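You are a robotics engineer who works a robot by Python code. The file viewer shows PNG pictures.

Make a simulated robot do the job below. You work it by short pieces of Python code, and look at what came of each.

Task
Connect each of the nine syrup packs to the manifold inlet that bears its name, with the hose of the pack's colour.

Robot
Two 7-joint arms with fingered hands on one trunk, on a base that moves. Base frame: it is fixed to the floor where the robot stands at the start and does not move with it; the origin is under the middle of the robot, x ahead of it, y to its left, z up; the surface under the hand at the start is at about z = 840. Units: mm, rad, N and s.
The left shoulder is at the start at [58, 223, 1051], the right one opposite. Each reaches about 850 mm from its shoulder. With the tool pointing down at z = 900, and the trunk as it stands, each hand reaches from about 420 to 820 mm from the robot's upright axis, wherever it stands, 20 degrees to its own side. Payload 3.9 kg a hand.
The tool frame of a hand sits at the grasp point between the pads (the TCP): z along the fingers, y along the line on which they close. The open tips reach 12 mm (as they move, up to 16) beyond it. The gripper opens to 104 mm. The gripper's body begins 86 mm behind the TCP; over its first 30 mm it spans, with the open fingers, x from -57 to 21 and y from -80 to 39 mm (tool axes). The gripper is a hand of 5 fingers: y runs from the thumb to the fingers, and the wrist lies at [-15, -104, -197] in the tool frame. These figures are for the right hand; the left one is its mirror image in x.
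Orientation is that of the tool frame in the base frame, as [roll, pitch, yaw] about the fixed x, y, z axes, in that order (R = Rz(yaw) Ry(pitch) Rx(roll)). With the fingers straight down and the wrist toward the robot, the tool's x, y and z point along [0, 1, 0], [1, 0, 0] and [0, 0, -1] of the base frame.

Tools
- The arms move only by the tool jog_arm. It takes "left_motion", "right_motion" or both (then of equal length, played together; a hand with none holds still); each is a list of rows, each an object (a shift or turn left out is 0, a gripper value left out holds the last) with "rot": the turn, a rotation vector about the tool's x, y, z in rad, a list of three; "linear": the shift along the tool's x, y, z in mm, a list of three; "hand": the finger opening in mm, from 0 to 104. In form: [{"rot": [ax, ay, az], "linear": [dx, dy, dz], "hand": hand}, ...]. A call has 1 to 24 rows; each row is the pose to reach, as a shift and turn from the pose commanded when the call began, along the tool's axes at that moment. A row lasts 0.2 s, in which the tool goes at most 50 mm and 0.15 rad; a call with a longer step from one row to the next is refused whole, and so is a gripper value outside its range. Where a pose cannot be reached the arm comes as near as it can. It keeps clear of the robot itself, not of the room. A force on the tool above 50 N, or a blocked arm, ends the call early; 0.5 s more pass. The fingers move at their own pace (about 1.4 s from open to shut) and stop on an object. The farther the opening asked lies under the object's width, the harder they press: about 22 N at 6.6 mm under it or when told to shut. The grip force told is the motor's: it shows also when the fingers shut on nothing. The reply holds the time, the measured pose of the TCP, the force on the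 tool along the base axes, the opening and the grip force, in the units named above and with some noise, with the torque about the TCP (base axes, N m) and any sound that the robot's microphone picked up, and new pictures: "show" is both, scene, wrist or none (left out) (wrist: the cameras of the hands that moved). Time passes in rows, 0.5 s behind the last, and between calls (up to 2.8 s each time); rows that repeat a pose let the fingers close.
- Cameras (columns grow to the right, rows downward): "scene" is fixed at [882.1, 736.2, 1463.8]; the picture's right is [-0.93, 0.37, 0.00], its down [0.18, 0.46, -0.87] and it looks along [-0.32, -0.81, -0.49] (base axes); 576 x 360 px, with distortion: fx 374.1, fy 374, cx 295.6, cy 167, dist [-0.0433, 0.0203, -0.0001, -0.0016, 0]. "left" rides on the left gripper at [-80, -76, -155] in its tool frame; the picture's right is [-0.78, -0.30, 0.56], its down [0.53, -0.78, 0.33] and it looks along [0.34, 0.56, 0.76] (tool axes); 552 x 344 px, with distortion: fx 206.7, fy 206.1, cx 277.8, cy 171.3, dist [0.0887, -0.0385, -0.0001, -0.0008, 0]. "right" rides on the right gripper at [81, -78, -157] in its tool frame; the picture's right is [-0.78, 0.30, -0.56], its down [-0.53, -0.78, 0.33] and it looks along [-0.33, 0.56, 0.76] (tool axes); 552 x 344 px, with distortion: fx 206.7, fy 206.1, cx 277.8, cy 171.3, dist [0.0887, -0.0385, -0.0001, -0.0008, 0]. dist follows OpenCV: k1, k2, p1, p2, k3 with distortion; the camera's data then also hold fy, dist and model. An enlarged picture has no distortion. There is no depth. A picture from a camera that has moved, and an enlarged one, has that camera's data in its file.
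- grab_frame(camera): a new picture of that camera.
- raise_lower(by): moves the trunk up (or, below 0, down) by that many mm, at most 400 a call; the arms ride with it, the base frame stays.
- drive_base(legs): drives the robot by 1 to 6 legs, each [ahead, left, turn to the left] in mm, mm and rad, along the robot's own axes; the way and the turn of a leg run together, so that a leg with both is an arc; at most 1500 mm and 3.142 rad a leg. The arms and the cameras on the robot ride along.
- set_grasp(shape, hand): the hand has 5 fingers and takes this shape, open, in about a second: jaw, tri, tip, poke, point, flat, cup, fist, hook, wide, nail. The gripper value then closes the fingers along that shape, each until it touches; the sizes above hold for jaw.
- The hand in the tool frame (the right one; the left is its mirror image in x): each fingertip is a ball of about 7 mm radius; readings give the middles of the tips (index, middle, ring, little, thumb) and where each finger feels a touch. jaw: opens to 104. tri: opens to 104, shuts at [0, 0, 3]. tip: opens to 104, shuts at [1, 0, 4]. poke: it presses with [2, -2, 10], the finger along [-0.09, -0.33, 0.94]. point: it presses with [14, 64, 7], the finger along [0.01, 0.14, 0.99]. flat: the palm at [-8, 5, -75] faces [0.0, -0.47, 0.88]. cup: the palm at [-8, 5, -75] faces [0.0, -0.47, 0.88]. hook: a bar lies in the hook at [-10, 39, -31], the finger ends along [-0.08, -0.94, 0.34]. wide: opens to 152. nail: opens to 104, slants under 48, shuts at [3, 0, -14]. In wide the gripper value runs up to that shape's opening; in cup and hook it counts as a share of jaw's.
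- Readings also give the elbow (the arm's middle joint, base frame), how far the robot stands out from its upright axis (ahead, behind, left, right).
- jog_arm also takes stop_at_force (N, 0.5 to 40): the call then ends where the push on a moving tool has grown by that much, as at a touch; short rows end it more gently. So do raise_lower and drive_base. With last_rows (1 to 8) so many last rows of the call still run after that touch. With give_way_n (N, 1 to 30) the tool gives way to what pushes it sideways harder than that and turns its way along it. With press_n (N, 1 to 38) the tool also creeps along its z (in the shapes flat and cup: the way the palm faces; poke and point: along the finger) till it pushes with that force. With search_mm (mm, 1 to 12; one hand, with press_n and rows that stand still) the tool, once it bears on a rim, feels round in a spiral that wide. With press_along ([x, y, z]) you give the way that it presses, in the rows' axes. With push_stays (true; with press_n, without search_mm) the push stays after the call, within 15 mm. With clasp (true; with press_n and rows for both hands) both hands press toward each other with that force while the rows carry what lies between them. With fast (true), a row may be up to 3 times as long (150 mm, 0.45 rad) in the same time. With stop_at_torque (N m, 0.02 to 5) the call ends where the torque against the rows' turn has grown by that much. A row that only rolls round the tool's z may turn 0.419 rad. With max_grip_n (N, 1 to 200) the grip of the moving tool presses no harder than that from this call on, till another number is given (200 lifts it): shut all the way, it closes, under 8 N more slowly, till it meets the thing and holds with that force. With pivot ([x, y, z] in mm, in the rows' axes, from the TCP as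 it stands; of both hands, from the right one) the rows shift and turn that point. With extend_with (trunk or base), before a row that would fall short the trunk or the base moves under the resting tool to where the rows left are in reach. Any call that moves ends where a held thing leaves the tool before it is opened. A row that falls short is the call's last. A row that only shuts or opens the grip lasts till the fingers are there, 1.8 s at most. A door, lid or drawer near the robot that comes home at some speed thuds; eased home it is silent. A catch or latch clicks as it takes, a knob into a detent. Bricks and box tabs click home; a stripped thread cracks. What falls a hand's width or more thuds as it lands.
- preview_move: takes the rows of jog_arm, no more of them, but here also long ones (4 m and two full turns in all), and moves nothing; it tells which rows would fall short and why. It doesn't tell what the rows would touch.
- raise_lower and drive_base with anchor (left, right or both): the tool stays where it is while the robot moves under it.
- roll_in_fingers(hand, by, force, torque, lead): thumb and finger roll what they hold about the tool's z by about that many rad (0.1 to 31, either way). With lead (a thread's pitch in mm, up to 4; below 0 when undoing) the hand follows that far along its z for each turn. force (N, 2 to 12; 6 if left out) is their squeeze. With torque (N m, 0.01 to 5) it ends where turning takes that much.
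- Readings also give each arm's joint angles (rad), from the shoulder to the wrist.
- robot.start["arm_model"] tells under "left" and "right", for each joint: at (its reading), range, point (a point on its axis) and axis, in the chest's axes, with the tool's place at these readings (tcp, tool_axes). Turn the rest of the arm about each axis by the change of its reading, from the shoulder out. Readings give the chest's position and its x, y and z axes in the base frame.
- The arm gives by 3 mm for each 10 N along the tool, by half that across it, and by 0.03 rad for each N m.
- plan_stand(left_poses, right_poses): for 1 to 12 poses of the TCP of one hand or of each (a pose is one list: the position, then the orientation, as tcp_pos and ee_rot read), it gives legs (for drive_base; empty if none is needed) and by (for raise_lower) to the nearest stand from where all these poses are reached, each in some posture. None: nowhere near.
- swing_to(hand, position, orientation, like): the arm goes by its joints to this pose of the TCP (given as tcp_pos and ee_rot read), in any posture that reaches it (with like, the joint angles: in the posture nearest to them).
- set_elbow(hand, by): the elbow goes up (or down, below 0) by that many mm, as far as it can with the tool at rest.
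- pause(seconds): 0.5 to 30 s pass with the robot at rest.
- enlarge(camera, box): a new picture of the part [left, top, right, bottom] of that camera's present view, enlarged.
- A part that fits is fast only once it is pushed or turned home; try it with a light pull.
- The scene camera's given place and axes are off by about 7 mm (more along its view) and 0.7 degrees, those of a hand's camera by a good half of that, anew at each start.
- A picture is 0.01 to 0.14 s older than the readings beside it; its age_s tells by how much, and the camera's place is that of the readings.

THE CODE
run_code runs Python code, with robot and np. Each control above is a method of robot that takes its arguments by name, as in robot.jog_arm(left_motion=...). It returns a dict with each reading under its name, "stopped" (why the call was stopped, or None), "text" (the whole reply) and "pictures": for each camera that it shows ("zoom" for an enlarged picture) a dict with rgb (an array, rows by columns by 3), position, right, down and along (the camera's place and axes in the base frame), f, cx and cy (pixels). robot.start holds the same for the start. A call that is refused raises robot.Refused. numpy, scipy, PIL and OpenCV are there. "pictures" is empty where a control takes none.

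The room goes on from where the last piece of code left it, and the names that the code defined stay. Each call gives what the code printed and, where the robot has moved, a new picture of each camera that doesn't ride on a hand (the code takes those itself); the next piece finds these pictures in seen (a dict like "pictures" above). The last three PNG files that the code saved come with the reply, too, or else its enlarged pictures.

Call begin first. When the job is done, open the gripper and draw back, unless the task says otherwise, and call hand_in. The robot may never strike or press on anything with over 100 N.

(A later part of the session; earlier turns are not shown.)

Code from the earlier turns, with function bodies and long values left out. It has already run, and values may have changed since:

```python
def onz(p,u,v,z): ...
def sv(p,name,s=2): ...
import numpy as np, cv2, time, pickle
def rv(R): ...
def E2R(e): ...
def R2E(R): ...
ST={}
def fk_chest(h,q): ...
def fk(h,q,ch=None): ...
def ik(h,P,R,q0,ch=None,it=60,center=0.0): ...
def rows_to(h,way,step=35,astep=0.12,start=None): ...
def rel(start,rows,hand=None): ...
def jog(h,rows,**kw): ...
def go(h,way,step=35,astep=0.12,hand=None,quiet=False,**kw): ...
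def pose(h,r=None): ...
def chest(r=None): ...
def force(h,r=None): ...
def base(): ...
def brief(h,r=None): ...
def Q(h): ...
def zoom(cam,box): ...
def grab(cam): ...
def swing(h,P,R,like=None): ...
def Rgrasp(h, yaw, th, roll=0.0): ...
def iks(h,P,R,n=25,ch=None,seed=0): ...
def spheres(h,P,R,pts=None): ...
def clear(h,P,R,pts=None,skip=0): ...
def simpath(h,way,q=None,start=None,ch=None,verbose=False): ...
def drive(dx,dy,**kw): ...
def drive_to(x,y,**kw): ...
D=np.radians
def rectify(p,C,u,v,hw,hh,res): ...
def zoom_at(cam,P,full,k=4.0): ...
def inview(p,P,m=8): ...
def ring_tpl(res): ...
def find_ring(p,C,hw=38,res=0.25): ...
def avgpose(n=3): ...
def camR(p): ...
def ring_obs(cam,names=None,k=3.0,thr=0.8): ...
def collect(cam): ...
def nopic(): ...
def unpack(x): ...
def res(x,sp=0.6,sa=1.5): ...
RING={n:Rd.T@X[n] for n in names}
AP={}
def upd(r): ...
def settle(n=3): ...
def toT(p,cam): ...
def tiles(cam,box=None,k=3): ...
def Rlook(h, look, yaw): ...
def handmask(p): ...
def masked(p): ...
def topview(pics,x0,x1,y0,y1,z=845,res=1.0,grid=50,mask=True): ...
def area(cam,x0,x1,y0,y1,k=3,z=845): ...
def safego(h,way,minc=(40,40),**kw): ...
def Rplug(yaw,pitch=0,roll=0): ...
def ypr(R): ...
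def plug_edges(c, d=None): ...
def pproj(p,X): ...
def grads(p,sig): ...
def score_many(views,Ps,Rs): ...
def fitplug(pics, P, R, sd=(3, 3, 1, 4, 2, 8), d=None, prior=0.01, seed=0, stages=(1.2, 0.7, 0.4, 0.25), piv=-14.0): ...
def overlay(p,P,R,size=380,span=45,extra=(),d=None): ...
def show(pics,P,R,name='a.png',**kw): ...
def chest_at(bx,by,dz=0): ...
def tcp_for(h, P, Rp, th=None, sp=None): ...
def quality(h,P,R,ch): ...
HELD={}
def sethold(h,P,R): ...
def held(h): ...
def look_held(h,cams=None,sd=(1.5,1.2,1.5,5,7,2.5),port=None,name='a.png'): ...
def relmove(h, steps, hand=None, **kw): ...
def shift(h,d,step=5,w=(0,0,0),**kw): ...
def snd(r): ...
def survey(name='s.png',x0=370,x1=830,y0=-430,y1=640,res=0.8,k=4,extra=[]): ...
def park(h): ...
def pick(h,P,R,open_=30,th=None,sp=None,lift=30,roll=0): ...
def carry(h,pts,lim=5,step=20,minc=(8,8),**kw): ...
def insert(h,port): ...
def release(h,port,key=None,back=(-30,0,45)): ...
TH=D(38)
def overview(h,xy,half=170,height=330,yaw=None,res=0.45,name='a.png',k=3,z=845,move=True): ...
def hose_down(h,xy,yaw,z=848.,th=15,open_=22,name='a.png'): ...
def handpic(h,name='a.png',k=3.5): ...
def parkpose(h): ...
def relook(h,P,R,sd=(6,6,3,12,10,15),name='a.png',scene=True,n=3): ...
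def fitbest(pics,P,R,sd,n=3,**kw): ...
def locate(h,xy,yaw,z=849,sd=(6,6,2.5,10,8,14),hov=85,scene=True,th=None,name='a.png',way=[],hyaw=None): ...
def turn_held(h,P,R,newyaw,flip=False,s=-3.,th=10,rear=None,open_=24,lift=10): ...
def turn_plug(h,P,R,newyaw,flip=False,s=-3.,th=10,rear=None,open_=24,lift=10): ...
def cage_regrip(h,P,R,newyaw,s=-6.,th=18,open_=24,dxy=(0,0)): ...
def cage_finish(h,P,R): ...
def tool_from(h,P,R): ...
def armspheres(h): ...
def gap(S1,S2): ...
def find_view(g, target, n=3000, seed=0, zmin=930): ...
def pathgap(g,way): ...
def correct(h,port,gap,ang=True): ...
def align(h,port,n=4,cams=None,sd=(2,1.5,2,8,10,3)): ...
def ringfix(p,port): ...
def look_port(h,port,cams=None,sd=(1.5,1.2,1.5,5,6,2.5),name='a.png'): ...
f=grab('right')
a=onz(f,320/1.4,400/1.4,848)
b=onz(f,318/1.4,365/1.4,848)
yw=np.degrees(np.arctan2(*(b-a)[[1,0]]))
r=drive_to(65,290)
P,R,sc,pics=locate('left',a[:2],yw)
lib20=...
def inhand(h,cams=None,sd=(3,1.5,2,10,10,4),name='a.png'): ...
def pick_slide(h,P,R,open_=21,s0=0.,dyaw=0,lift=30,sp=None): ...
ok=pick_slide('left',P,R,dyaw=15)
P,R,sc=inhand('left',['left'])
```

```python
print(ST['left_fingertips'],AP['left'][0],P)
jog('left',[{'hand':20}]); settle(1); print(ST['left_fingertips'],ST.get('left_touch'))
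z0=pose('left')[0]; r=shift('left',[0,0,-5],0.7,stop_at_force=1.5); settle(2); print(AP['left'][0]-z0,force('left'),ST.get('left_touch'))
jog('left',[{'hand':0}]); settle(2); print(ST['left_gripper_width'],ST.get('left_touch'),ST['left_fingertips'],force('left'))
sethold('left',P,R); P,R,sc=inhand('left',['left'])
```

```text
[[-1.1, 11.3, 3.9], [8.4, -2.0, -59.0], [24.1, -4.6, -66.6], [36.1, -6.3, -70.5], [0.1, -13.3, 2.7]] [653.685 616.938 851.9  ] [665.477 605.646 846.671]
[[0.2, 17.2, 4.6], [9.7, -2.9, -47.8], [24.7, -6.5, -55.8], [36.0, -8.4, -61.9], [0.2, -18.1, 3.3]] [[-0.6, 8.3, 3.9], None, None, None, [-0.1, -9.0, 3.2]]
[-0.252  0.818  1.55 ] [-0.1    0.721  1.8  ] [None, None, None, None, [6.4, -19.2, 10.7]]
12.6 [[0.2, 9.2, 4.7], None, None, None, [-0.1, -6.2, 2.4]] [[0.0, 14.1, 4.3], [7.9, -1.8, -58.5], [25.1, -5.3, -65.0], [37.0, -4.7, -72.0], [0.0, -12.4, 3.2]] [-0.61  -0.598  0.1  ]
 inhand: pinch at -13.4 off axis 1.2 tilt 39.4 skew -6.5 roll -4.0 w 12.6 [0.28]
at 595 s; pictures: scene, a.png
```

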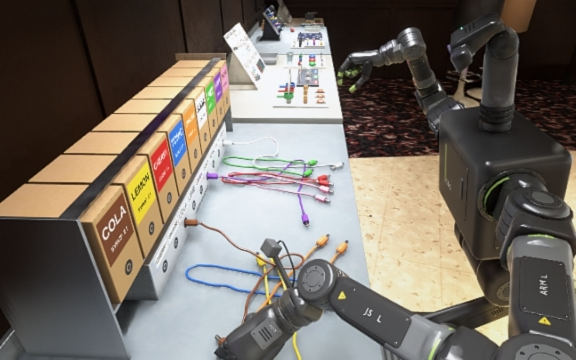

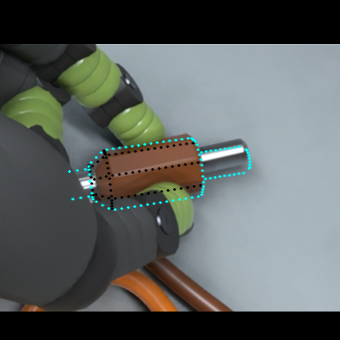

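```python
jog('left',[{'hand':20}]); settle(1); a=AP['left'][1]@Rgrasp('left',0,TH).T[:,0]; a[2]=0
shift('left',-4*a,1.5); jog('left',[{'hand':0}]); settle(2); print(ST['left_gripper_width'],ST.get('left_touch'))
sethold('left',P,R); shift('left',[0,0,40],8); P,R,sc=inhand('left',['left'],name='b.png')
port=RING['p_cola']
if 10<ST['left_gripper_width']<15 and carry('left',[(700,590,990,-20),(760,port[1],port[2]+3,0)]):
    P,R,sc=inhand('left')
```

```text
7.3 [[-0.7, 6.9, 4.8], None, None, None, [-0.1, -9.7, 4.0]]
 inhand: pinch at -15.1 off axis 5.2 tilt 35.7 skew -3.0 roll 2.0 w 7.3 [0.41]
at 603 s; pictures: scene, b.png
```

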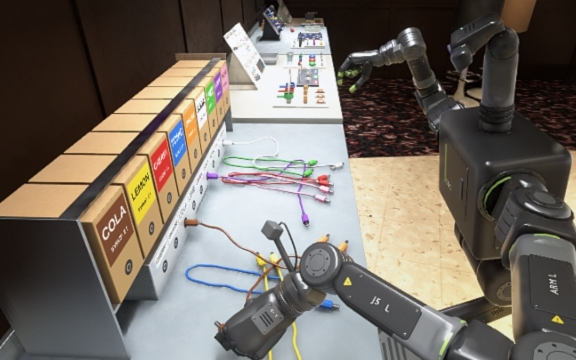

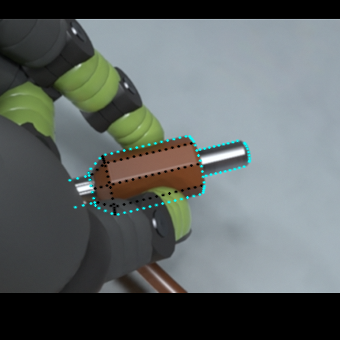

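```python
ok=carry('left',[(720,585,890,0)]); P,R,sc=inhand('left'); print(ST['left_fingertips'],ST.get('left_touch'),HELD['left'][0],ST['left_grasp_force'])
```

```text
left t 607.1 pos [703.2 585.  897.3] F [-0.1 -0.1 -0.7] w 7.3 g 10.2 q [1.82, 0.71, -1.7, 1.65, 0.81, -1.76, 2.72] stop: None
 inhand: pinch at -14.8 off axis 3.6 tilt 36.1 skew -3.4 roll 3.0 w 7.3 [0.37, 0.3]
[[-0.6, 10.9, 4.7], [8.8, -2.1, -58.7], [24.2, -4.9, -65.3], [36.9, -5.7, -70.5], [-0.2, -15.1, 2.7]] [[-0.3, 7.6, 4.0], None, None, None, [0.2, -10.6, 3.1]] [-10.382  -1.7    15.147] 9.7
at 608 s; pictures: scene, a.png
```

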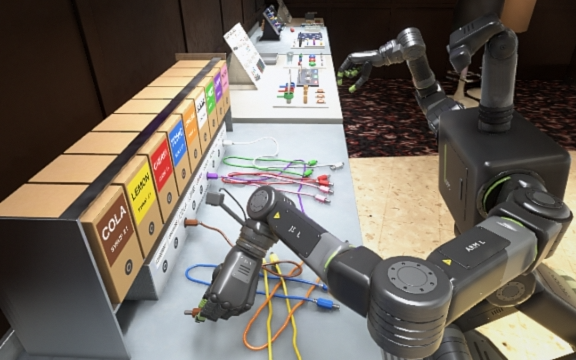

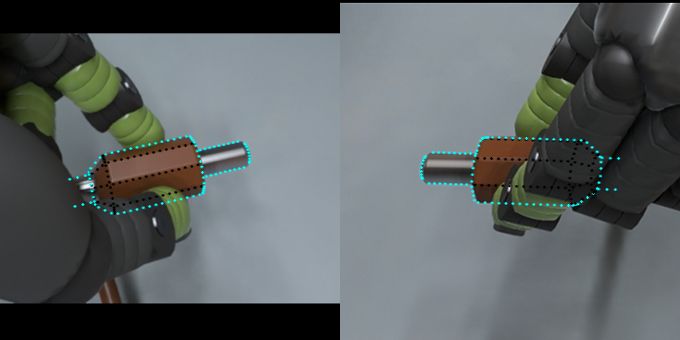

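```python
ims=[]
for hh in ['left','right']:
    tp,tR=AP[hh]; tips=[tp+tR@np.array(t) for t in ST[hh+'_fingertips']]
    for c in [hh]+(['scene'] if hh=='left' else []):
        p=zoom_at(c,tp,grab(c),6 if c!='scene' else 9); im=p['rgb'].copy()
        for t in (tips[0],tips[4]):
            u,v=pproj(p,t); cv2.circle(im,(int(u*8),int(v*8)),int(8*7*p['f']/((t-p['position'])@p['along'])),(255,0,0),1,cv2.LINE_AA,3)
        ims.append(im[:344,60:500])
sv(np.hstack(ims),'a.png',1)
```

```text
at 608 s; pictures: a.png
```

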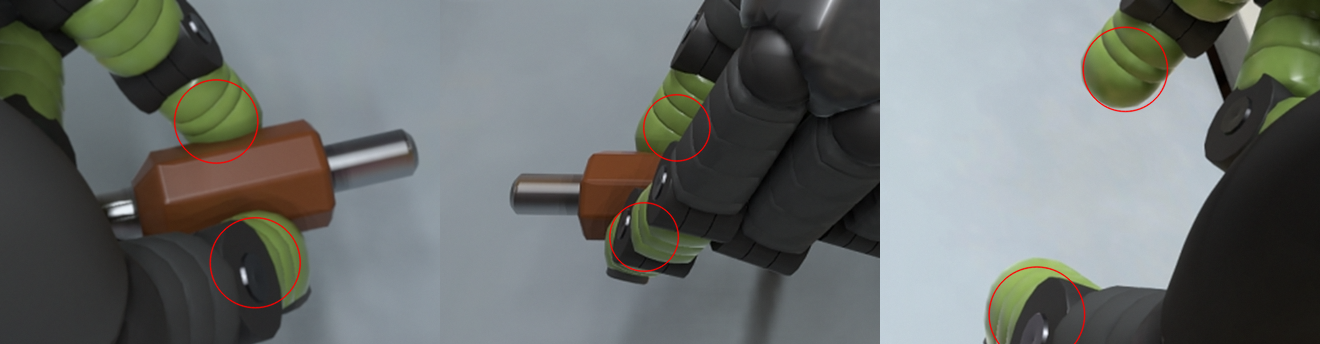

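```python
def tipgap(h):
    t=np.array(ST[h+'_fingertips']); return float(np.linalg.norm(t[0]-t[4]))
def plugin(h,port,key,cams=None,back=(-35,0,45),check=True):
    Pe,Re=tool_from(h,port+[8,0,0],Rplug(0)); q,w,m,cl=simpath(h,[(Pe,Re)])
    if w>2 or q[3]<0.45: print('reach?',q,w); return False
    if not align(h,port,cams=cams): print('align failed'); return False
    if not insert(h,port): print('insert failed'); settle(1); look_port(h,port,cams); return False
    release(h,port,key,back); return True
if carry('left',[(750,port[1],port[2]+3,0),(789,port[1],port[2],0)]): ok=plugin('left',port,'p_cola')
```

```text
left t 614.7 pos [772.  577.8 999.3] F [-0.3 -0.1  0. ] w 6.4 g 9.5 q [1.98, 0.52, -1.65, 1.24, 0.88, -1.74, 2.45] stop: None
 tip-port [-14.2   1.4   0.2] ypr [ 2.  -0.8  1.8] [0.31, 0.26] [(1.4, 0.95), (0.1, 0.94)] tilt 35.8
 tip-port [-7.7  0.6  0. ] ypr [0.  0.1 1.8] [0.3, 0.26] [(0.7, 0.95), (0.1, 0.93)] tilt 36.7
 entered 5.5 [-3.6  0.4 -0.5] []
 pushed 18.1 [-21.4   0.1   0.5] []
insert failed
 tip-port [16.8  0.4  6. ] ypr [-0.1  4.   3.5] [0.18, 0.11] [(None, 0.41), (None, 0.49)] tilt 36.3
at 628 s; pictures: scene, a.png
```

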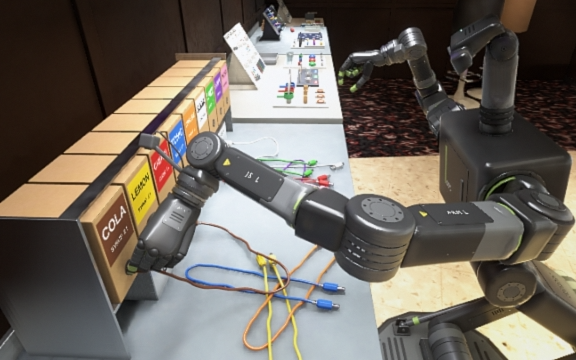

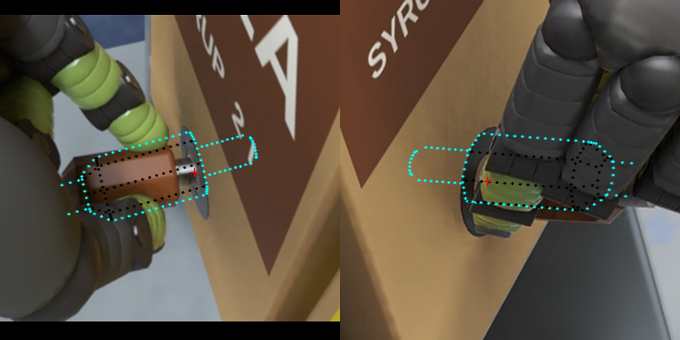

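```python
print(ST.get('left_touch'),tipgap('left'))
shift('left',[-6,0,0],2); settle(1); print(force('left'))
jog('left',[{'hand':22}]); settle(1); print(force('left'))
shift('left',[-10,0,0],2.5); settle(3); print(force('left'),ST.get('left_touch'))
HELD['left']=(AP['left'][1].T@(port-[7,0,0]-AP['left'][0]),AP['left'][1].T)
P,R,sc=look_port('left',port,sd=(3,1.5,1.5,12,4,3)); print(P-port)
t=np.array(ST['left_fingertips']); print('pinch',AP['left'][0]+AP['left'][1]@(t[0]+t[4])/2-P)
```

```text
[[-0.2, 8.6, 4.6], None, None, None, [8.0, -7.5, 2.0]] 26.157981573508305
[-10.062   0.254   2.5  ]
[0.102 0.264 0.2  ]
[ 0.323 -0.732 -0.2  ] [[-0.2, 8.3, 4.6], None, None, None, [7.1, -7.7, 1.9]]
 tip-port [ 9.4  0.2 -1.5] ypr [ 0.8 -4.1  5.6] [0.3, 0.08] [(None, 0.55), (0.4, 0.66)] tilt 36.5
[-6.555  0.005 -0.378]
pinch [-11.628  -0.14    4.051]
at 636 s; pictures: scene, a.png
```

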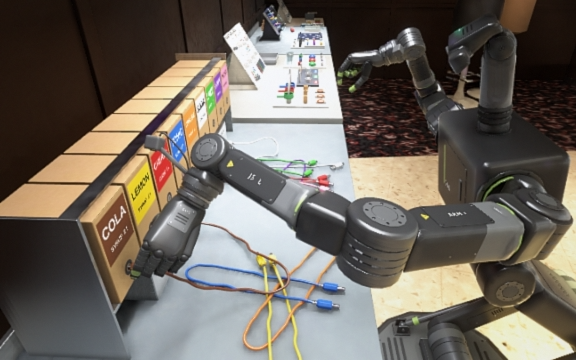

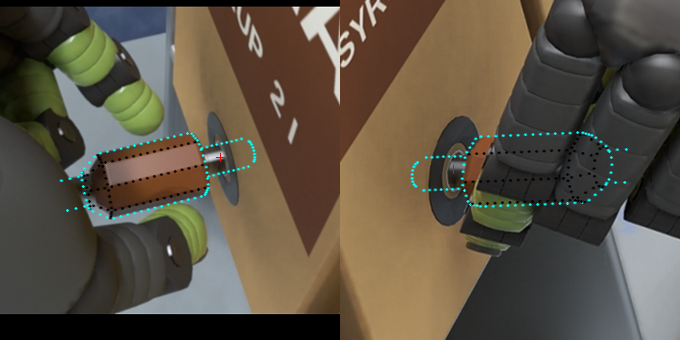

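```python
def pushhome(h,n=8,fmax=20):
    x0=pose(h)[0]
    for i in range(n):
        r=shift(h,[2,0,0],1.0,stop_at_force=14); F=force(h); print('  ',round(pose(h)[0][0]-x0[0],1),F.round(1),ST[h+'_grasp_force'],snd(r))
        if snd(r) or F[0]<-fmax: break
    return any('snap' in s for s in snd(r))
shift('left',[-8,0,-3.8],2); jog('left',[{'hand':0}]); settle(2); print(tipgap('left'),ST['left_gripper_width'],ST.get('left_touch'),force('left'))
if pushhome('left'): release('left',port,'p_cola',(-35,0,45))
else: settle(1); look_port('left',port)
```

```text
24.834250542345746 8.2 [[0.0, 7.1, 4.3], None, None, None, [0.3, -8.8, 2.9]] [ 0.466 -0.559 -0.6  ]
   2.5 [-3.9 -0.1 -0.2] 22.4 []
   1.5 [-5.9  0.8  0.2] 22.0 []
   2.4 [-10.1  -0.5   1. ] 21.5 []
   3.0 [-12.2  -0.1  -0.2] 22.1 []
   3.6 [-13.8  -0.4  -0.3] 22.1 []
   9.2 [-12.3  -0.8  -0.4] 21.9 ['heard: snap']
 pull test [ 4.9 -0.1 -0.1] [-5.  -0.9  0.4]
 seated [ 1.2 -0.3 -0.2] [ 0.6 -0.6  2.1] [0.28, 0.23]
at 653 s; pictures: scene, b.png
```

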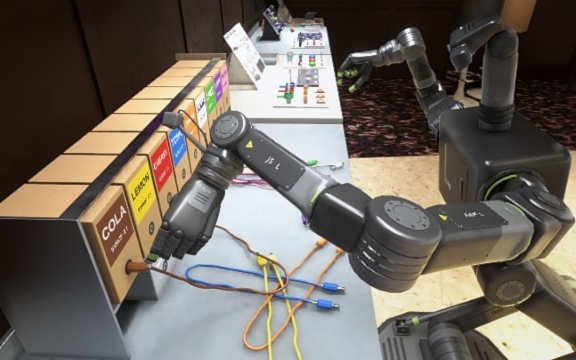

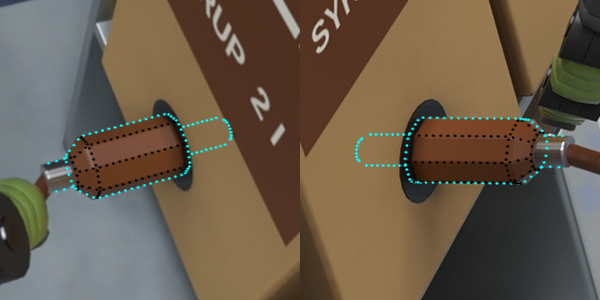

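```python
shift('left',[-60,0,60],20); vA=overview('left',[600,480],210,400,res=0.55,yaw=70); park('left'); v=survey(res=0.9)
```

```text
at 661 s; pictures: scene, a.png, s.png
```

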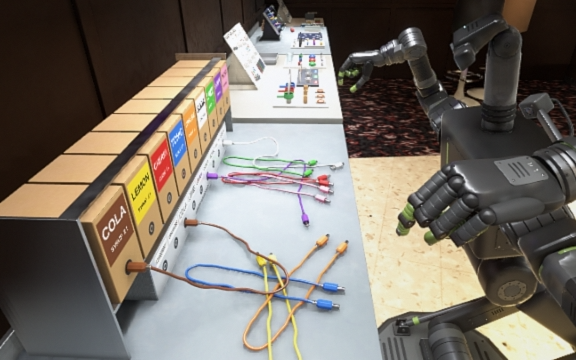

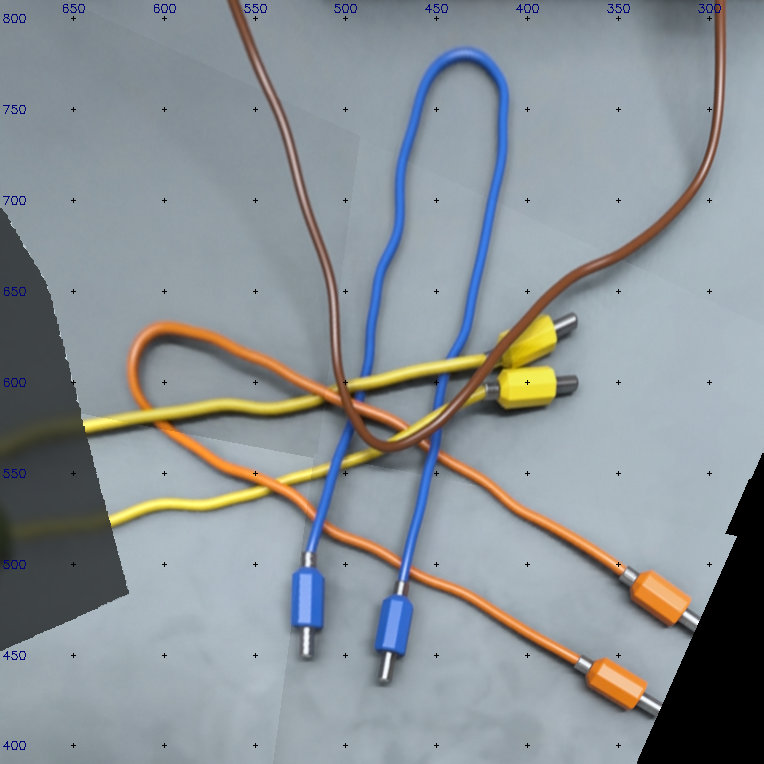

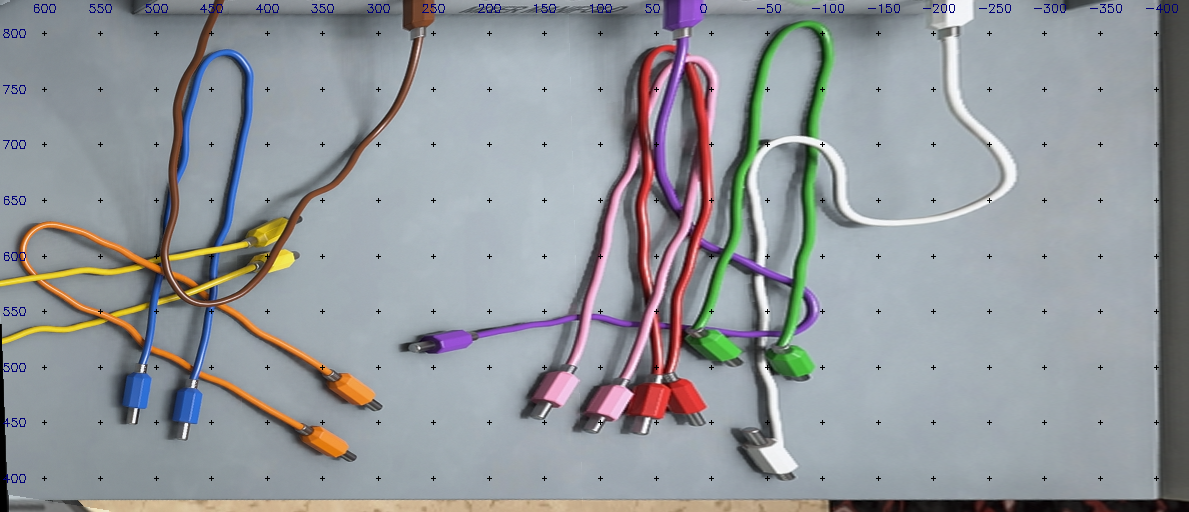

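```python
r=drive_to(20,200); print(base(),r['stopped'])
vB=overview('right',[595,10],215,420,res=0.52,yaw=85)
```

```text
[ 25.912 194.915  -0.005] None
at 665 s; pictures: scene, a.png
```

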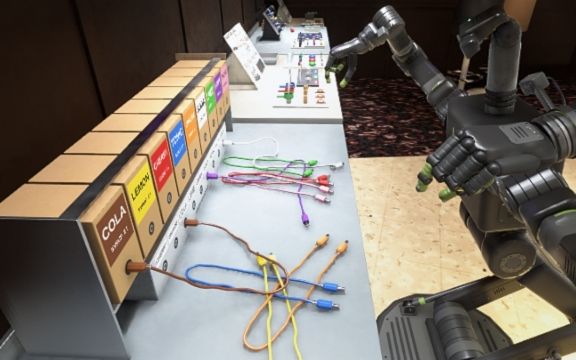

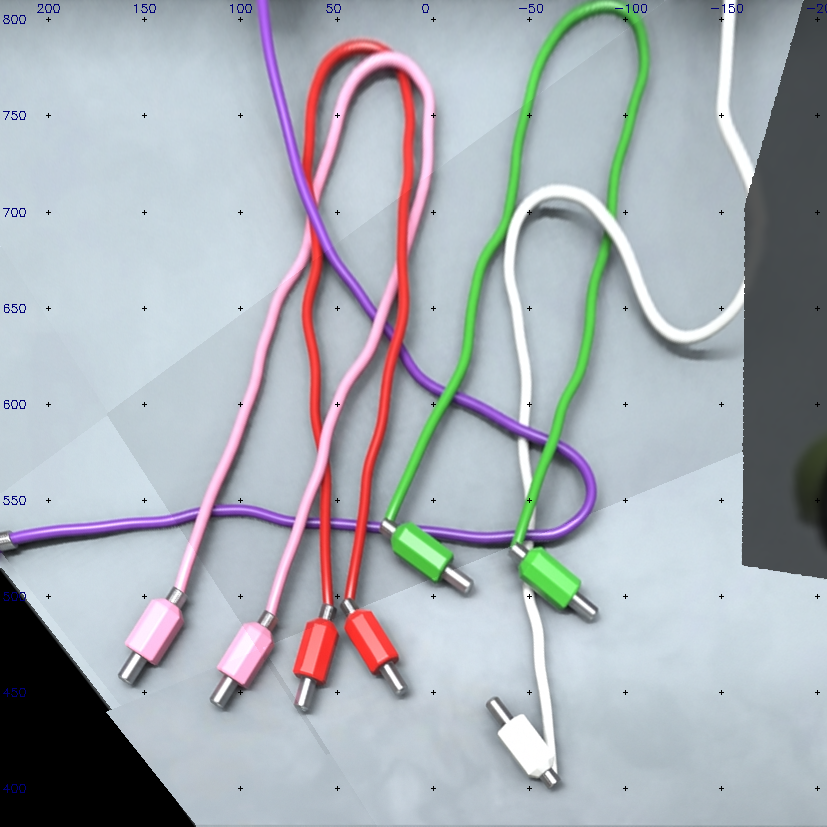

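```python
r=drive_to(0,150); print(base(),r['stopped'])
P,R,sc,pics=locate('right',[472,97],151,sd=(4,4,1,6,3,8),way=[(np.array([540,-20,1050.]),Rgrasp('right',D(110),D(25)))])
```

```text
[ -4.288 148.219   0.006] None
plug [455.6 105.4 847.9] [148.1   0.2   0.1] [0.43, 0.45]
at 672 s; pictures: scene, a.png
```

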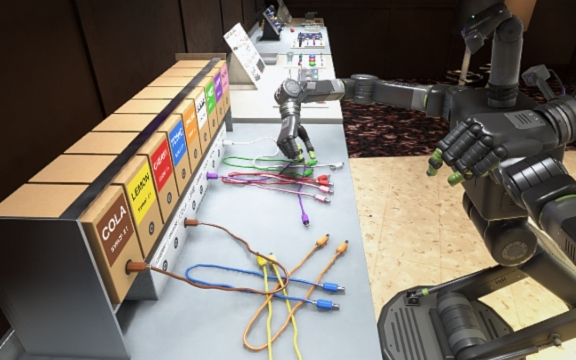

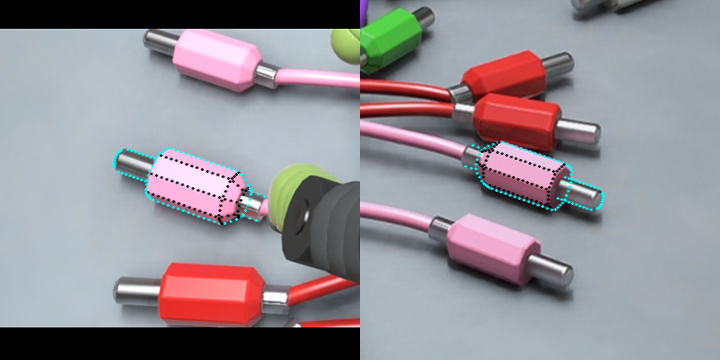

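```python
lib21=r'''
def tipgap(h):
    t=np.array(ST[h+'_fingertips']); return float(np.linalg.norm(t[0]-t[4]))
def holding(h): return tipgap(h)>22.5
def pick(h,P,R,open_=26,th=None,sp=-17.5,lift=30):
    y,p,_=np.radians(ypr(R)); flat=abs(p)<0.07 and P[2]<850.5
    if flat: p=0; P=np.r_[P[:2],848.2]
    Rp=Rplug(y,p); Pt,Rt=tcp_for(h,P,Rp,th,sp); Pt[2]-=0.3
    r=safego(h,[(Pt+[0,0,30],Rt)],minc=(5,3),hand=open_)
    if r['bad']: return False
    settle(2); tp,tR=AP[h]
    r=shift(h,Pt-tp,5,rv(Rt@tR.T),stop_at_force=4); settle(2); d=AP[h][0]-Pt; print(' down',d.round(1),force(h).round(1),r['stopped'] and 'stopped')
    if d[2]>3.0: return False
    jog(h,[{'hand':0}]); settle(2); print(' grip',round(tipgap(h),1),ST[h+'_gripper_width'],ST[h+'_grasp_force'],ST.get(h+'_touch'))
    sethold(h,P,R)
    if not holding(h): return False
    if lift: r=shift(h,[0,0,lift],8); print(' lifted',force(h).round(1),round(tipgap(h),1))
    return holding(h)
def carry(h,pts,lim=5,step=20,minc=(8,8),**kw):
    way=[tool_from(h,p[:3],Rplug(D(p[3]),D(p[4]) if len(p)>4 else 0)) for p in pts]
    q,w,m,cl=simpath(h,way)
    if cl[0]<minc[0] or cl[1]<minc[1] or w>8: raise RuntimeError(f'unsafe {w} {cl} {q}')
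    r=go(h,way,step=step,astep=0.1,stop_at_force=lim,**kw); brief(h,r)
    if not holding(h): print('LOST?',tipgap(h))
    return not r['bad'] and holding(h)
def plugin(h,port,key,cams=None,back=(-35,0,45)):
    Pe,Re=tool_from(h,port+[8,0,0],Rplug(0)); q,w,m,cl=simpath(h,[(Pe,Re)])
    if w>2 or q[3]<0.45: print('reach?',q,w); return False
    if not align(h,port,cams=cams): print('align failed'); return False
    if not insert(h,port): print('insert failed'); settle(1); look_port(h,port,cams); return False
    release(h,port,key,back); return True
def scenepic(box=(190,60,390,250),name='b.png',s=1.4): sv(zoom('scene',box),name,s)
'''
open('lib21.py','w').write(lib21); exec(lib21); TH=D(36)
if pick('right',P,R,open_=22):
    P,R,sc=inhand('right')
    ok=carry('right',[(500,80,960,130),(580,20,1080,80),(600,-40,1200,50,15)],lim=4); scenepic()
```

```text
down [-1.8 -0.3  0.9] [ 0.4 -0.7  3.1] None
 grip 24.4 13.3 22.3 [[1.5, 9.1, 2.6], None, None, None, [1.3, -7.6, 3.2]]
 lifted [ 0.9 -0.9 -0.2] 25.6
 inhand: pinch at -16.2 off axis 1.8 tilt 36.7 skew -3.7 roll -0.0 w 13.1 [0.4, 0.35]
right t 696.9 pos [ 588.9  -52.6 1199.9] F [ 0.8 -0.1 -0.8] w 11.2 g 21.5 q [2.41, 0.9, -1.63, 1.76, 1.3, -1.25, 2.02] stop: None
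at 697 s; pictures: scene, a.png, b.png
```

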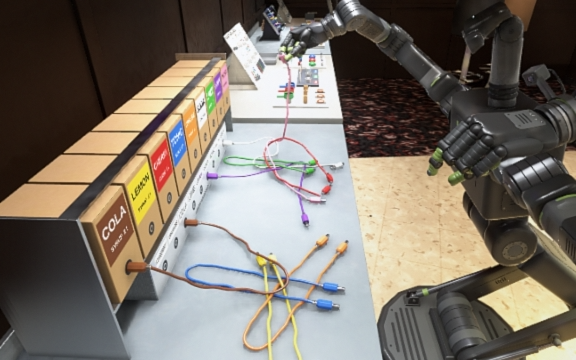

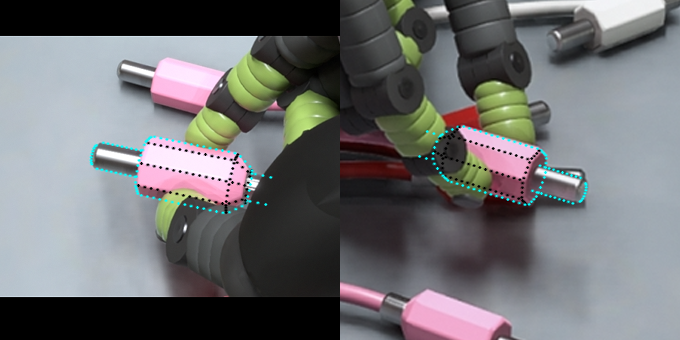

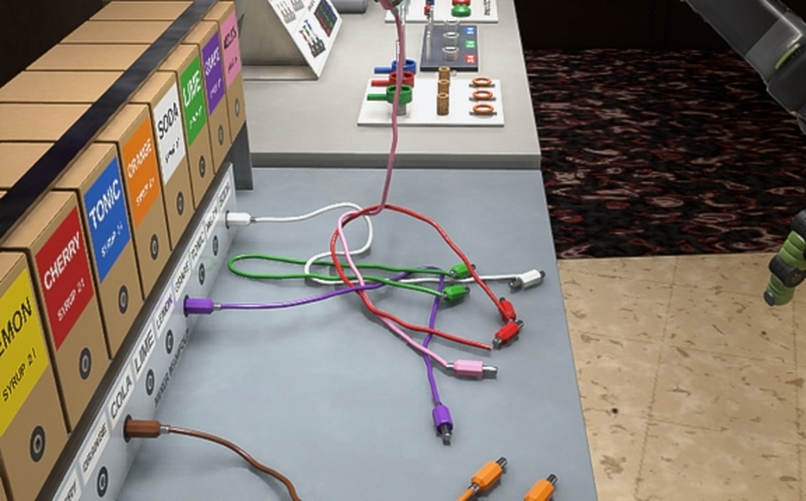

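```python
ok=carry('right',[(600,-110,1260,50,25)],lim=4); scenepic((230,100,370,230),'a.png')
ok=carry('right',[(600,-170,1300,50,30)],lim=4); scenepic((230,100,370,230),'b.png')
```

```text
right t 701.9 pos [ 586.9 -123.6 1254.6] F [-0.2  0.2 -1.1] w 11.1 g 22.1 q [2.44, 1.05, -1.57, 1.67, 1.38, -1.14, 1.87] stop: None
right t 705.9 pos [ 588.  -182.9 1296.3] F [-1.   0.1 -0.4] w 11.2 g 21.8 q [2.43, 1.1, -1.51, 1.52, 1.48, -1.09, 1.7] stop: None
at 706 s; pictures: scene, a.png, b.png
```

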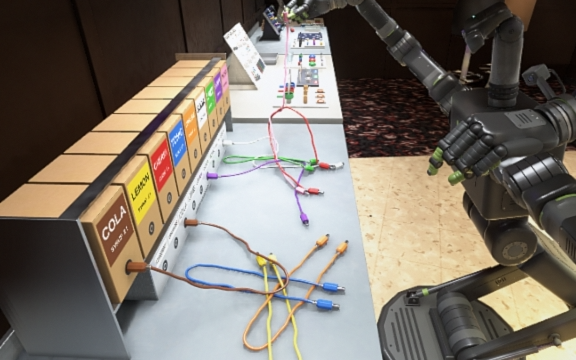

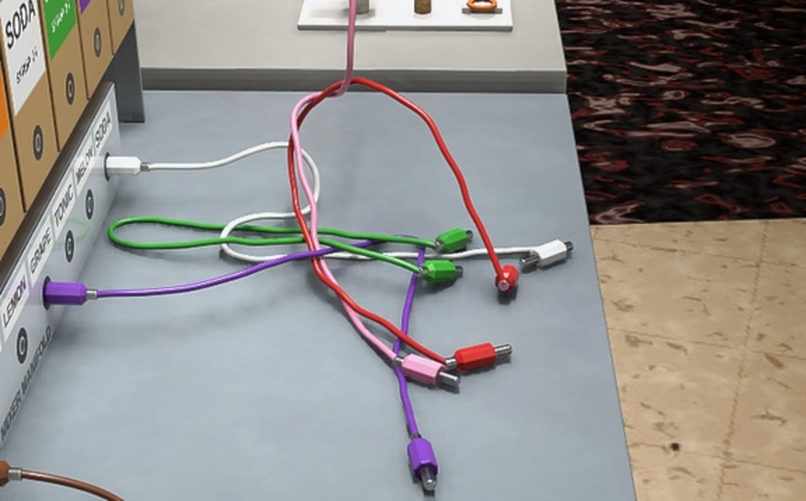

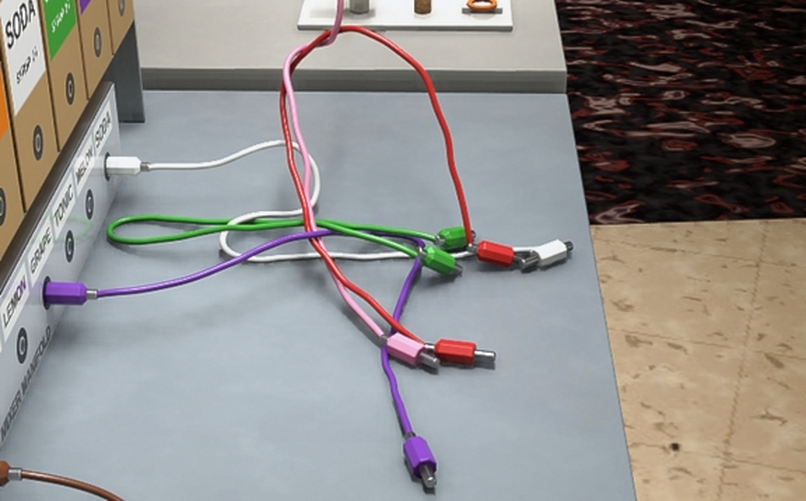

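```python
v=area('scene',420,660,-60,200,6); sv(topview(v,400,680,-80,260,z=848,res=0.6),'b.png',1)
z=zoom('scene',[230,100,370,230]); k=1.4
a=onz(z,456/k,352/k,848); b=onz(z,492/k,356/k,848); yw=np.degrees(np.arctan2(*(b-a)[[1,0]])); print(a,yw)
if yw>0: yw-=360
Pt,Rt=tcp_for('left',a+14*Rplug(D(yw))[:,0],Rplug(D(yw)))
way=[(np.array([520,300,1050.]),Rgrasp('left',D(-110),D(25))),(Pt+[30,0,130],Rt),(Pt,Rt)]
print(simpath('left',way),pathgap('left',way))
```

```text
[499.759 108.741 848.   ] 170.16949928878898
(array([ 1.58 , -0.193, -1.14 ,  0.255,  1.909, -1.864, -0.99 ]), 34.2, 0.02, array([-5, 88])) 310
at 711 s; pictures: b.png
```

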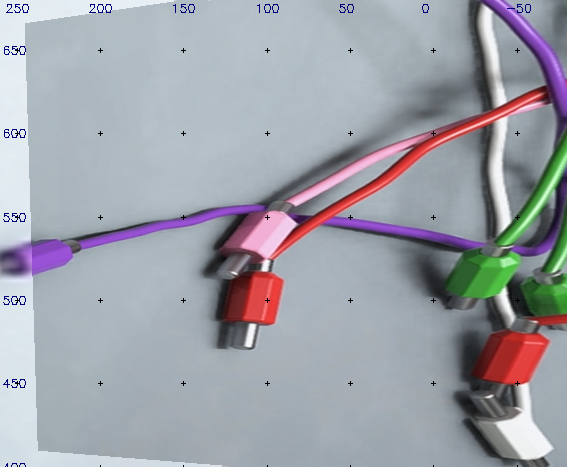

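```python
G=np.array([495,110,852.])
for hy,th in [(-190,0),(-190,15),(-190,36),(-10,0),(-10,15),(-10,30)]:
    print(hy,th,[((bx,by),round(quality('left',G,Rgrasp('left',D(hy),D(th)),chest_at(bx,by))[0],2)) for bx,by in [(0,148),(50,148),(0,50),(50,50),(50,-30)]])
```

```text
-190 0 [((0, 148), 0.74), ((50, 148), 0.81), ((0, 50), 0.71), ((50, 50), 0.71), ((50, -30), 0.69)]
-190 15 [((0, 148), 0.56), ((50, 148), 0.64), ((0, 50), 0.51), ((50, 50), 0.59), ((50, -30), 0.53)]
-190 36 [((0, 148), 0.24), ((50, 148), 0.38), ((0, 50), 0.21), ((50, 50), 0.33), ((50, -30), 0.28)]
-10 0 [((0, 148), 0.17), ((50, 148), 0.16), ((0, 50), 0.28), ((50, 50), 0.14), ((50, -30), 0.16)]
-10 15 [((0, 148), 0.01), ((50, 148), -1), ((0, 50), 0.0), ((50, 50), -1), ((50, -30), -1)]
-10 30 [((0, 148), -1), ((50, 148), -1), ((0, 50), -1), ((50, 50), -1), ((50, -30), -1)]
at 711 s; pictures: none, as the robot has not moved
```

```python
P,R,sc,pics=locate('left',[499,109],-188,th=D(15),hov=70,way=[(np.array([500,300,1050.]),Rgrasp('left',D(-110),D(20)))]); brief('left')
```

```text
plug [486.1 110.7 846.3] [167.9  -2.4   1.3] [0.48, 0.39]
left t 720.0 pos [551.2 101.8 924.1] F [ 0.9 -0.3  0.7] w 31.9 g 0.1 q [1.77, 0.04, -1.4, 0.7, 2.14, -1.55, -0.92] stop: None
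at 720 s; pictures: scene, a.png
```

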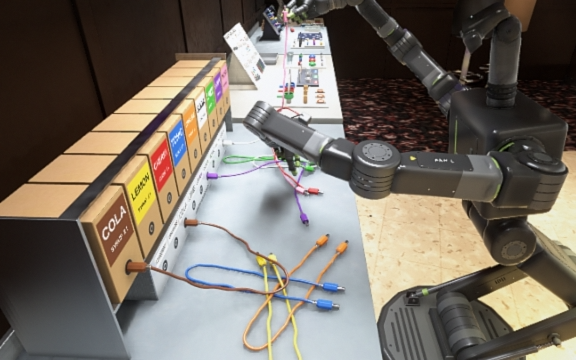

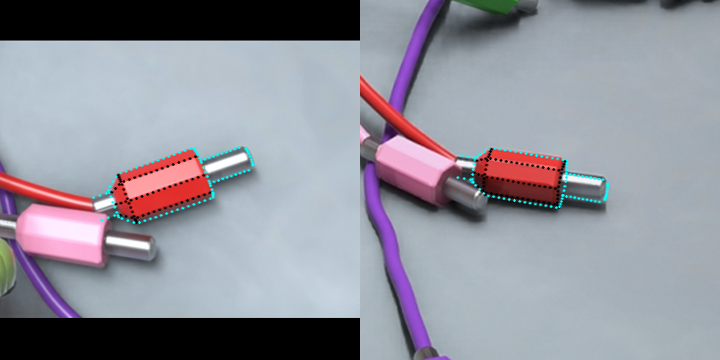

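```python
ok=pick('left',P,R,open_=26,th=D(15),sp=-11,lift=0); print(ok,holding('right'))
if ok:
    shift('left',[0,0,8],4)
    ok=carry('right',[(590,-200,1380,50,40)],lim=4); scenepic((220,70,370,220),'a.png')
    if ok: ok=carry('right',[(590,-240,1450,50,50)],lim=4); scenepic((220,70,370,220),'b.png'); print(force('left'))
```

```text
down [0.7 0.5 1.1] [ 0.5 -0.1  1.2] stopped
 grip 25.8 13.6 9.9 [[0.2, 8.3, 3.8], None, None, None, [-0.6, -8.2, 2.7]]
True True
right t 734.1 pos [ 575.9 -210.6 1372.1] F [ 0.6  0.6 -2.5] w 12.2 g 22.1 q [2.52, 1.06, -1.47, 1.35, 1.55, -1.08, 1.66] stop: None
right t 738.6 pos [ 579.9 -251.4 1438.4] F [-0.1 -0.7 -0.9] w 11.6 g 22.5 q [2.53, 1.0, -1.42, 1.12, 1.63, -1.0, 1.58] stop: None
[-0.153 -0.396 -0.1  ]
at 739 s; pictures: scene, a.png, b.png
```

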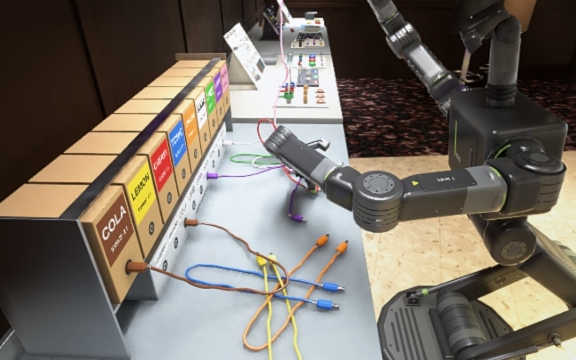

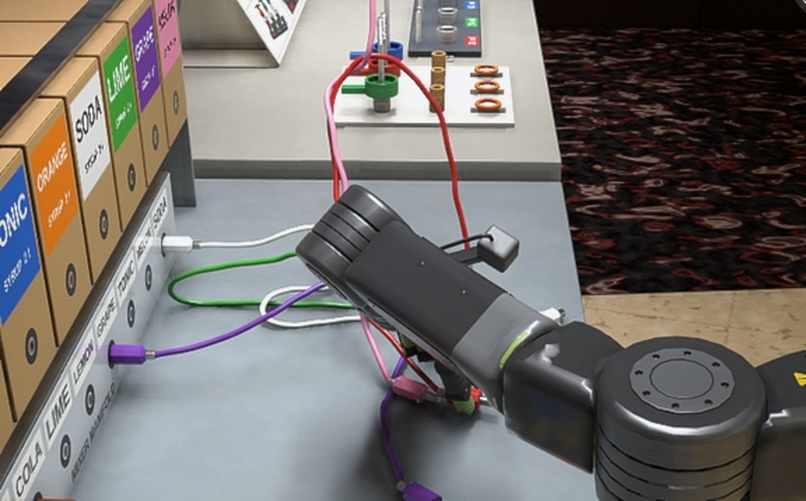

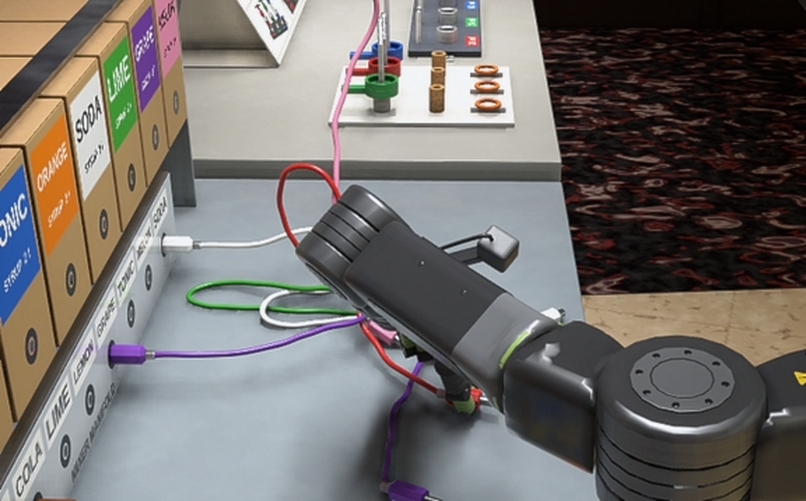

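```python
ok=carry('right',[(570,-250,1560,50,65)],lim=4); scenepic((220,60,370,210),'a.png')
sv(grab('right'),'b.png',1.4)
```

```text
right t 744.6 pos [ 562.6 -258.3 1546.9] F [ 0.1  1.  -0.6] w 11.2 g 22.6 q [2.62, 0.82, -1.36, 0.81, 1.67, -0.94, 1.6] stop: None
at 745 s; pictures: scene, a.png, b.png
```

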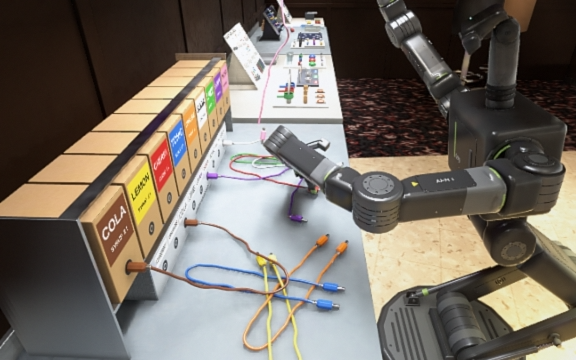

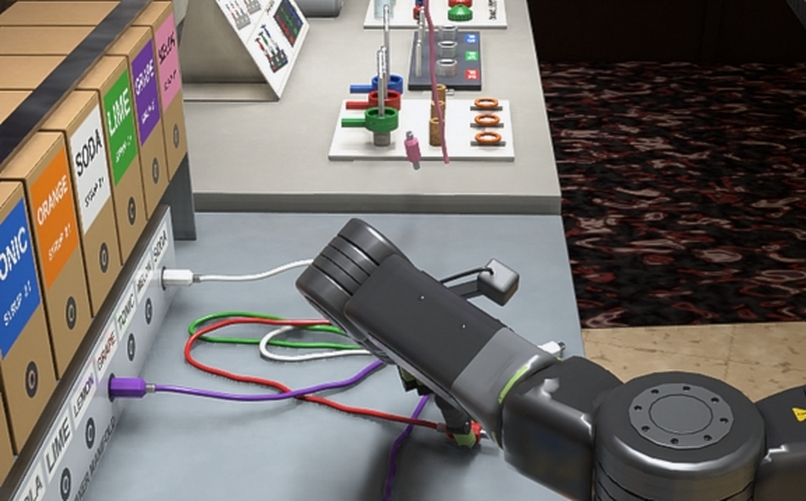

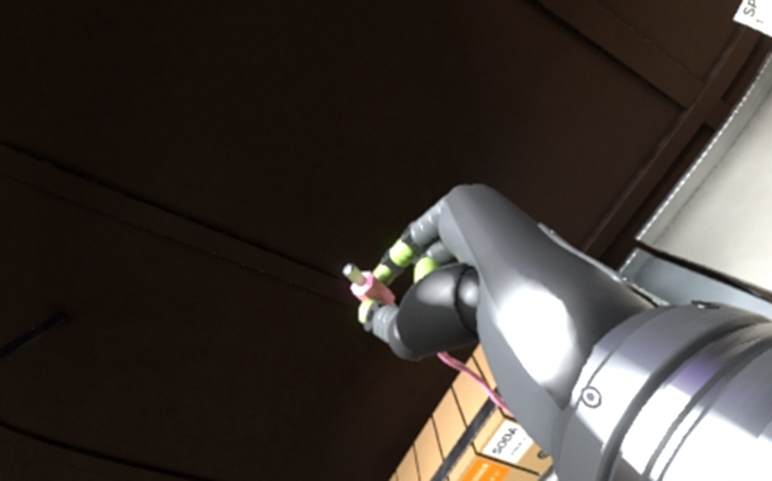

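```python
upd(robot.pause(seconds=6)); scenepic((220,20,370,170),'a.png',1.1)
Rr=Rgrasp('right',D(45),D(85))
way=[([600,-300,1520],Rgrasp('right',D(45),D(95))),([590,-320,1470],Rr)]
way2=[([500,-320,1330],Rgrasp('right',D(45),D(70))),([450,-250,1180],Rgrasp('right',D(45),D(55))),([480,-180,1030],Rgrasp('right',D(45),D(40))),([530,-170,900],Rgrasp('right',D(45),D(30)))]
print(simpath('right',way+way2),pathgap('right',way+way2))
r=safego('right',way,step=12,astep=0.06); upd(robot.pause(seconds=3)); brief('right'); scenepic((220,20,370,170),'b.png',1.1)
```

```text
(array([ 1.347,  1.285, -1.098,  2.135,  0.837, -1.293,  1.839]), 0.0, 0.27, array([ 45, 246])) 193
right t 761.9 pos [ 589.5 -319.8 1469.9] F [ 1.  -0.  -0.2] w 11.5 g 21.9 q [2.58, 0.84, -1.37, 0.64, 1.7, -1.09, 1.2] stop: None
at 762 s; pictures: scene, a.png, b.png
```

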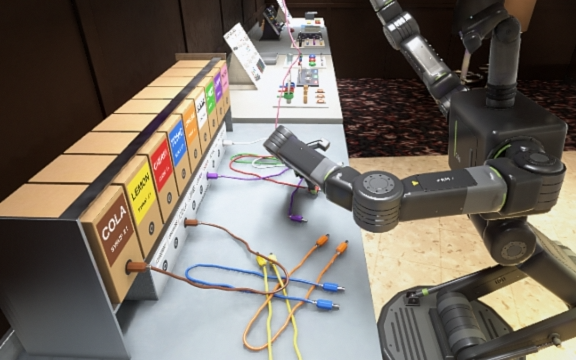

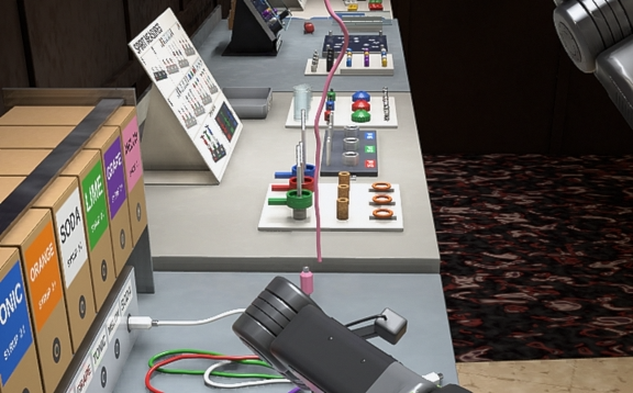

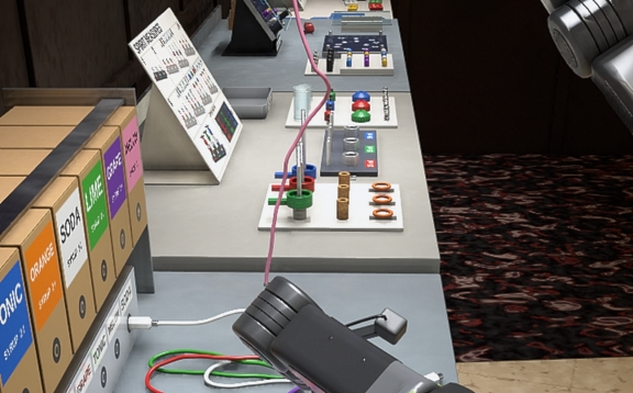

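```python
r=safego('right',way2,step=16,astep=0.08); brief('right'); settle(1)
f=grab('right'); sv(np.hstack([f['rgb'],zoom_at('right',AP['right'][0],f,3.5)['rgb'][:344]]),'a.png',1.1)
```

```text
right t 771.0 pos [ 534.8 -171.   899.7] F [ 0.4  0.9 -0.5] w 11.3 g 22.3 q [1.88, 1.3, -1.74, 2.13, 0.86, -1.16, 1.96] stop: None
at 772 s; pictures: scene, a.png
```

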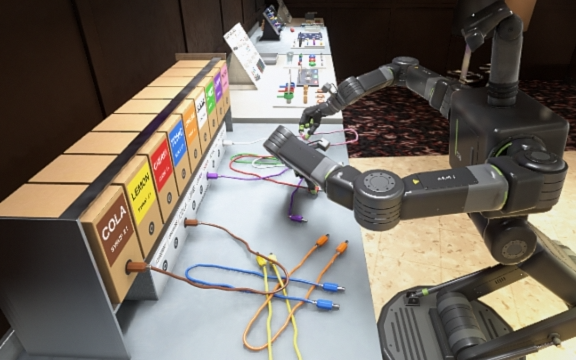

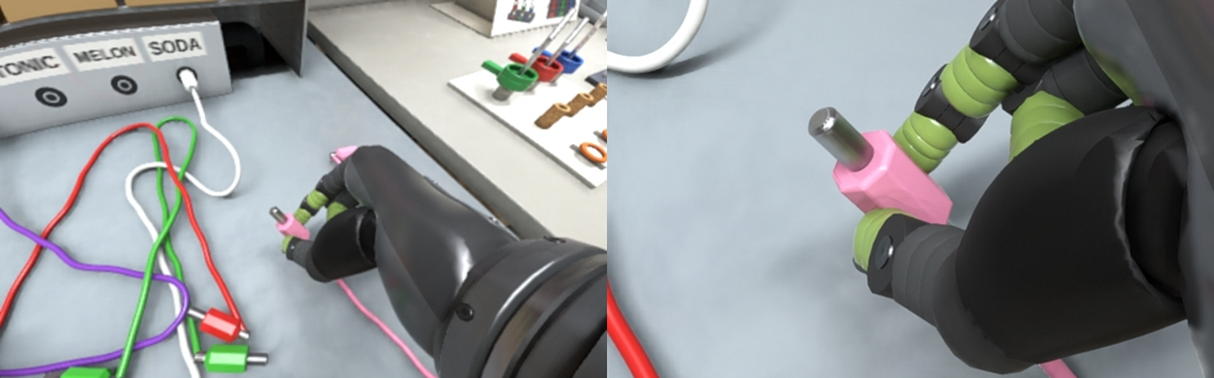

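```python
r=safego('right',[([620,-250,890],Rgrasp('right',D(25),D(12))),([625,-250,866],Rgrasp('right',D(25),D(10)))],minc=(5,10),step=14,stop_at_force=4)
r=shift('right',[0,0,-13],3,stop_at_force=2.5); brief('right'); jog('right',[{'hand':28}]); upd(robot.pause(seconds=0.5)); shift('right',[0,0,70],14)
safego('right',[([560,-280,1010],Rgrasp('right',D(35),D(25)))]); settle(2); f=grab('right'); sv(f,'a.png',1.4)
```

```text
right t 779.5 pos [ 623.2 -250.1  857.4] F [-0.1  0.1  0.5] w 11.1 g 22.1 q [1.88, 0.9, -1.84, 1.48, 1.0, -1.41, 1.87] stop: stopped in row 5 (right hand): the force on the tool changed by as much as was asked; the commanded pose now lies on the row's line, as far along as the tool got
at 785 s; pictures: scene, a.png
```

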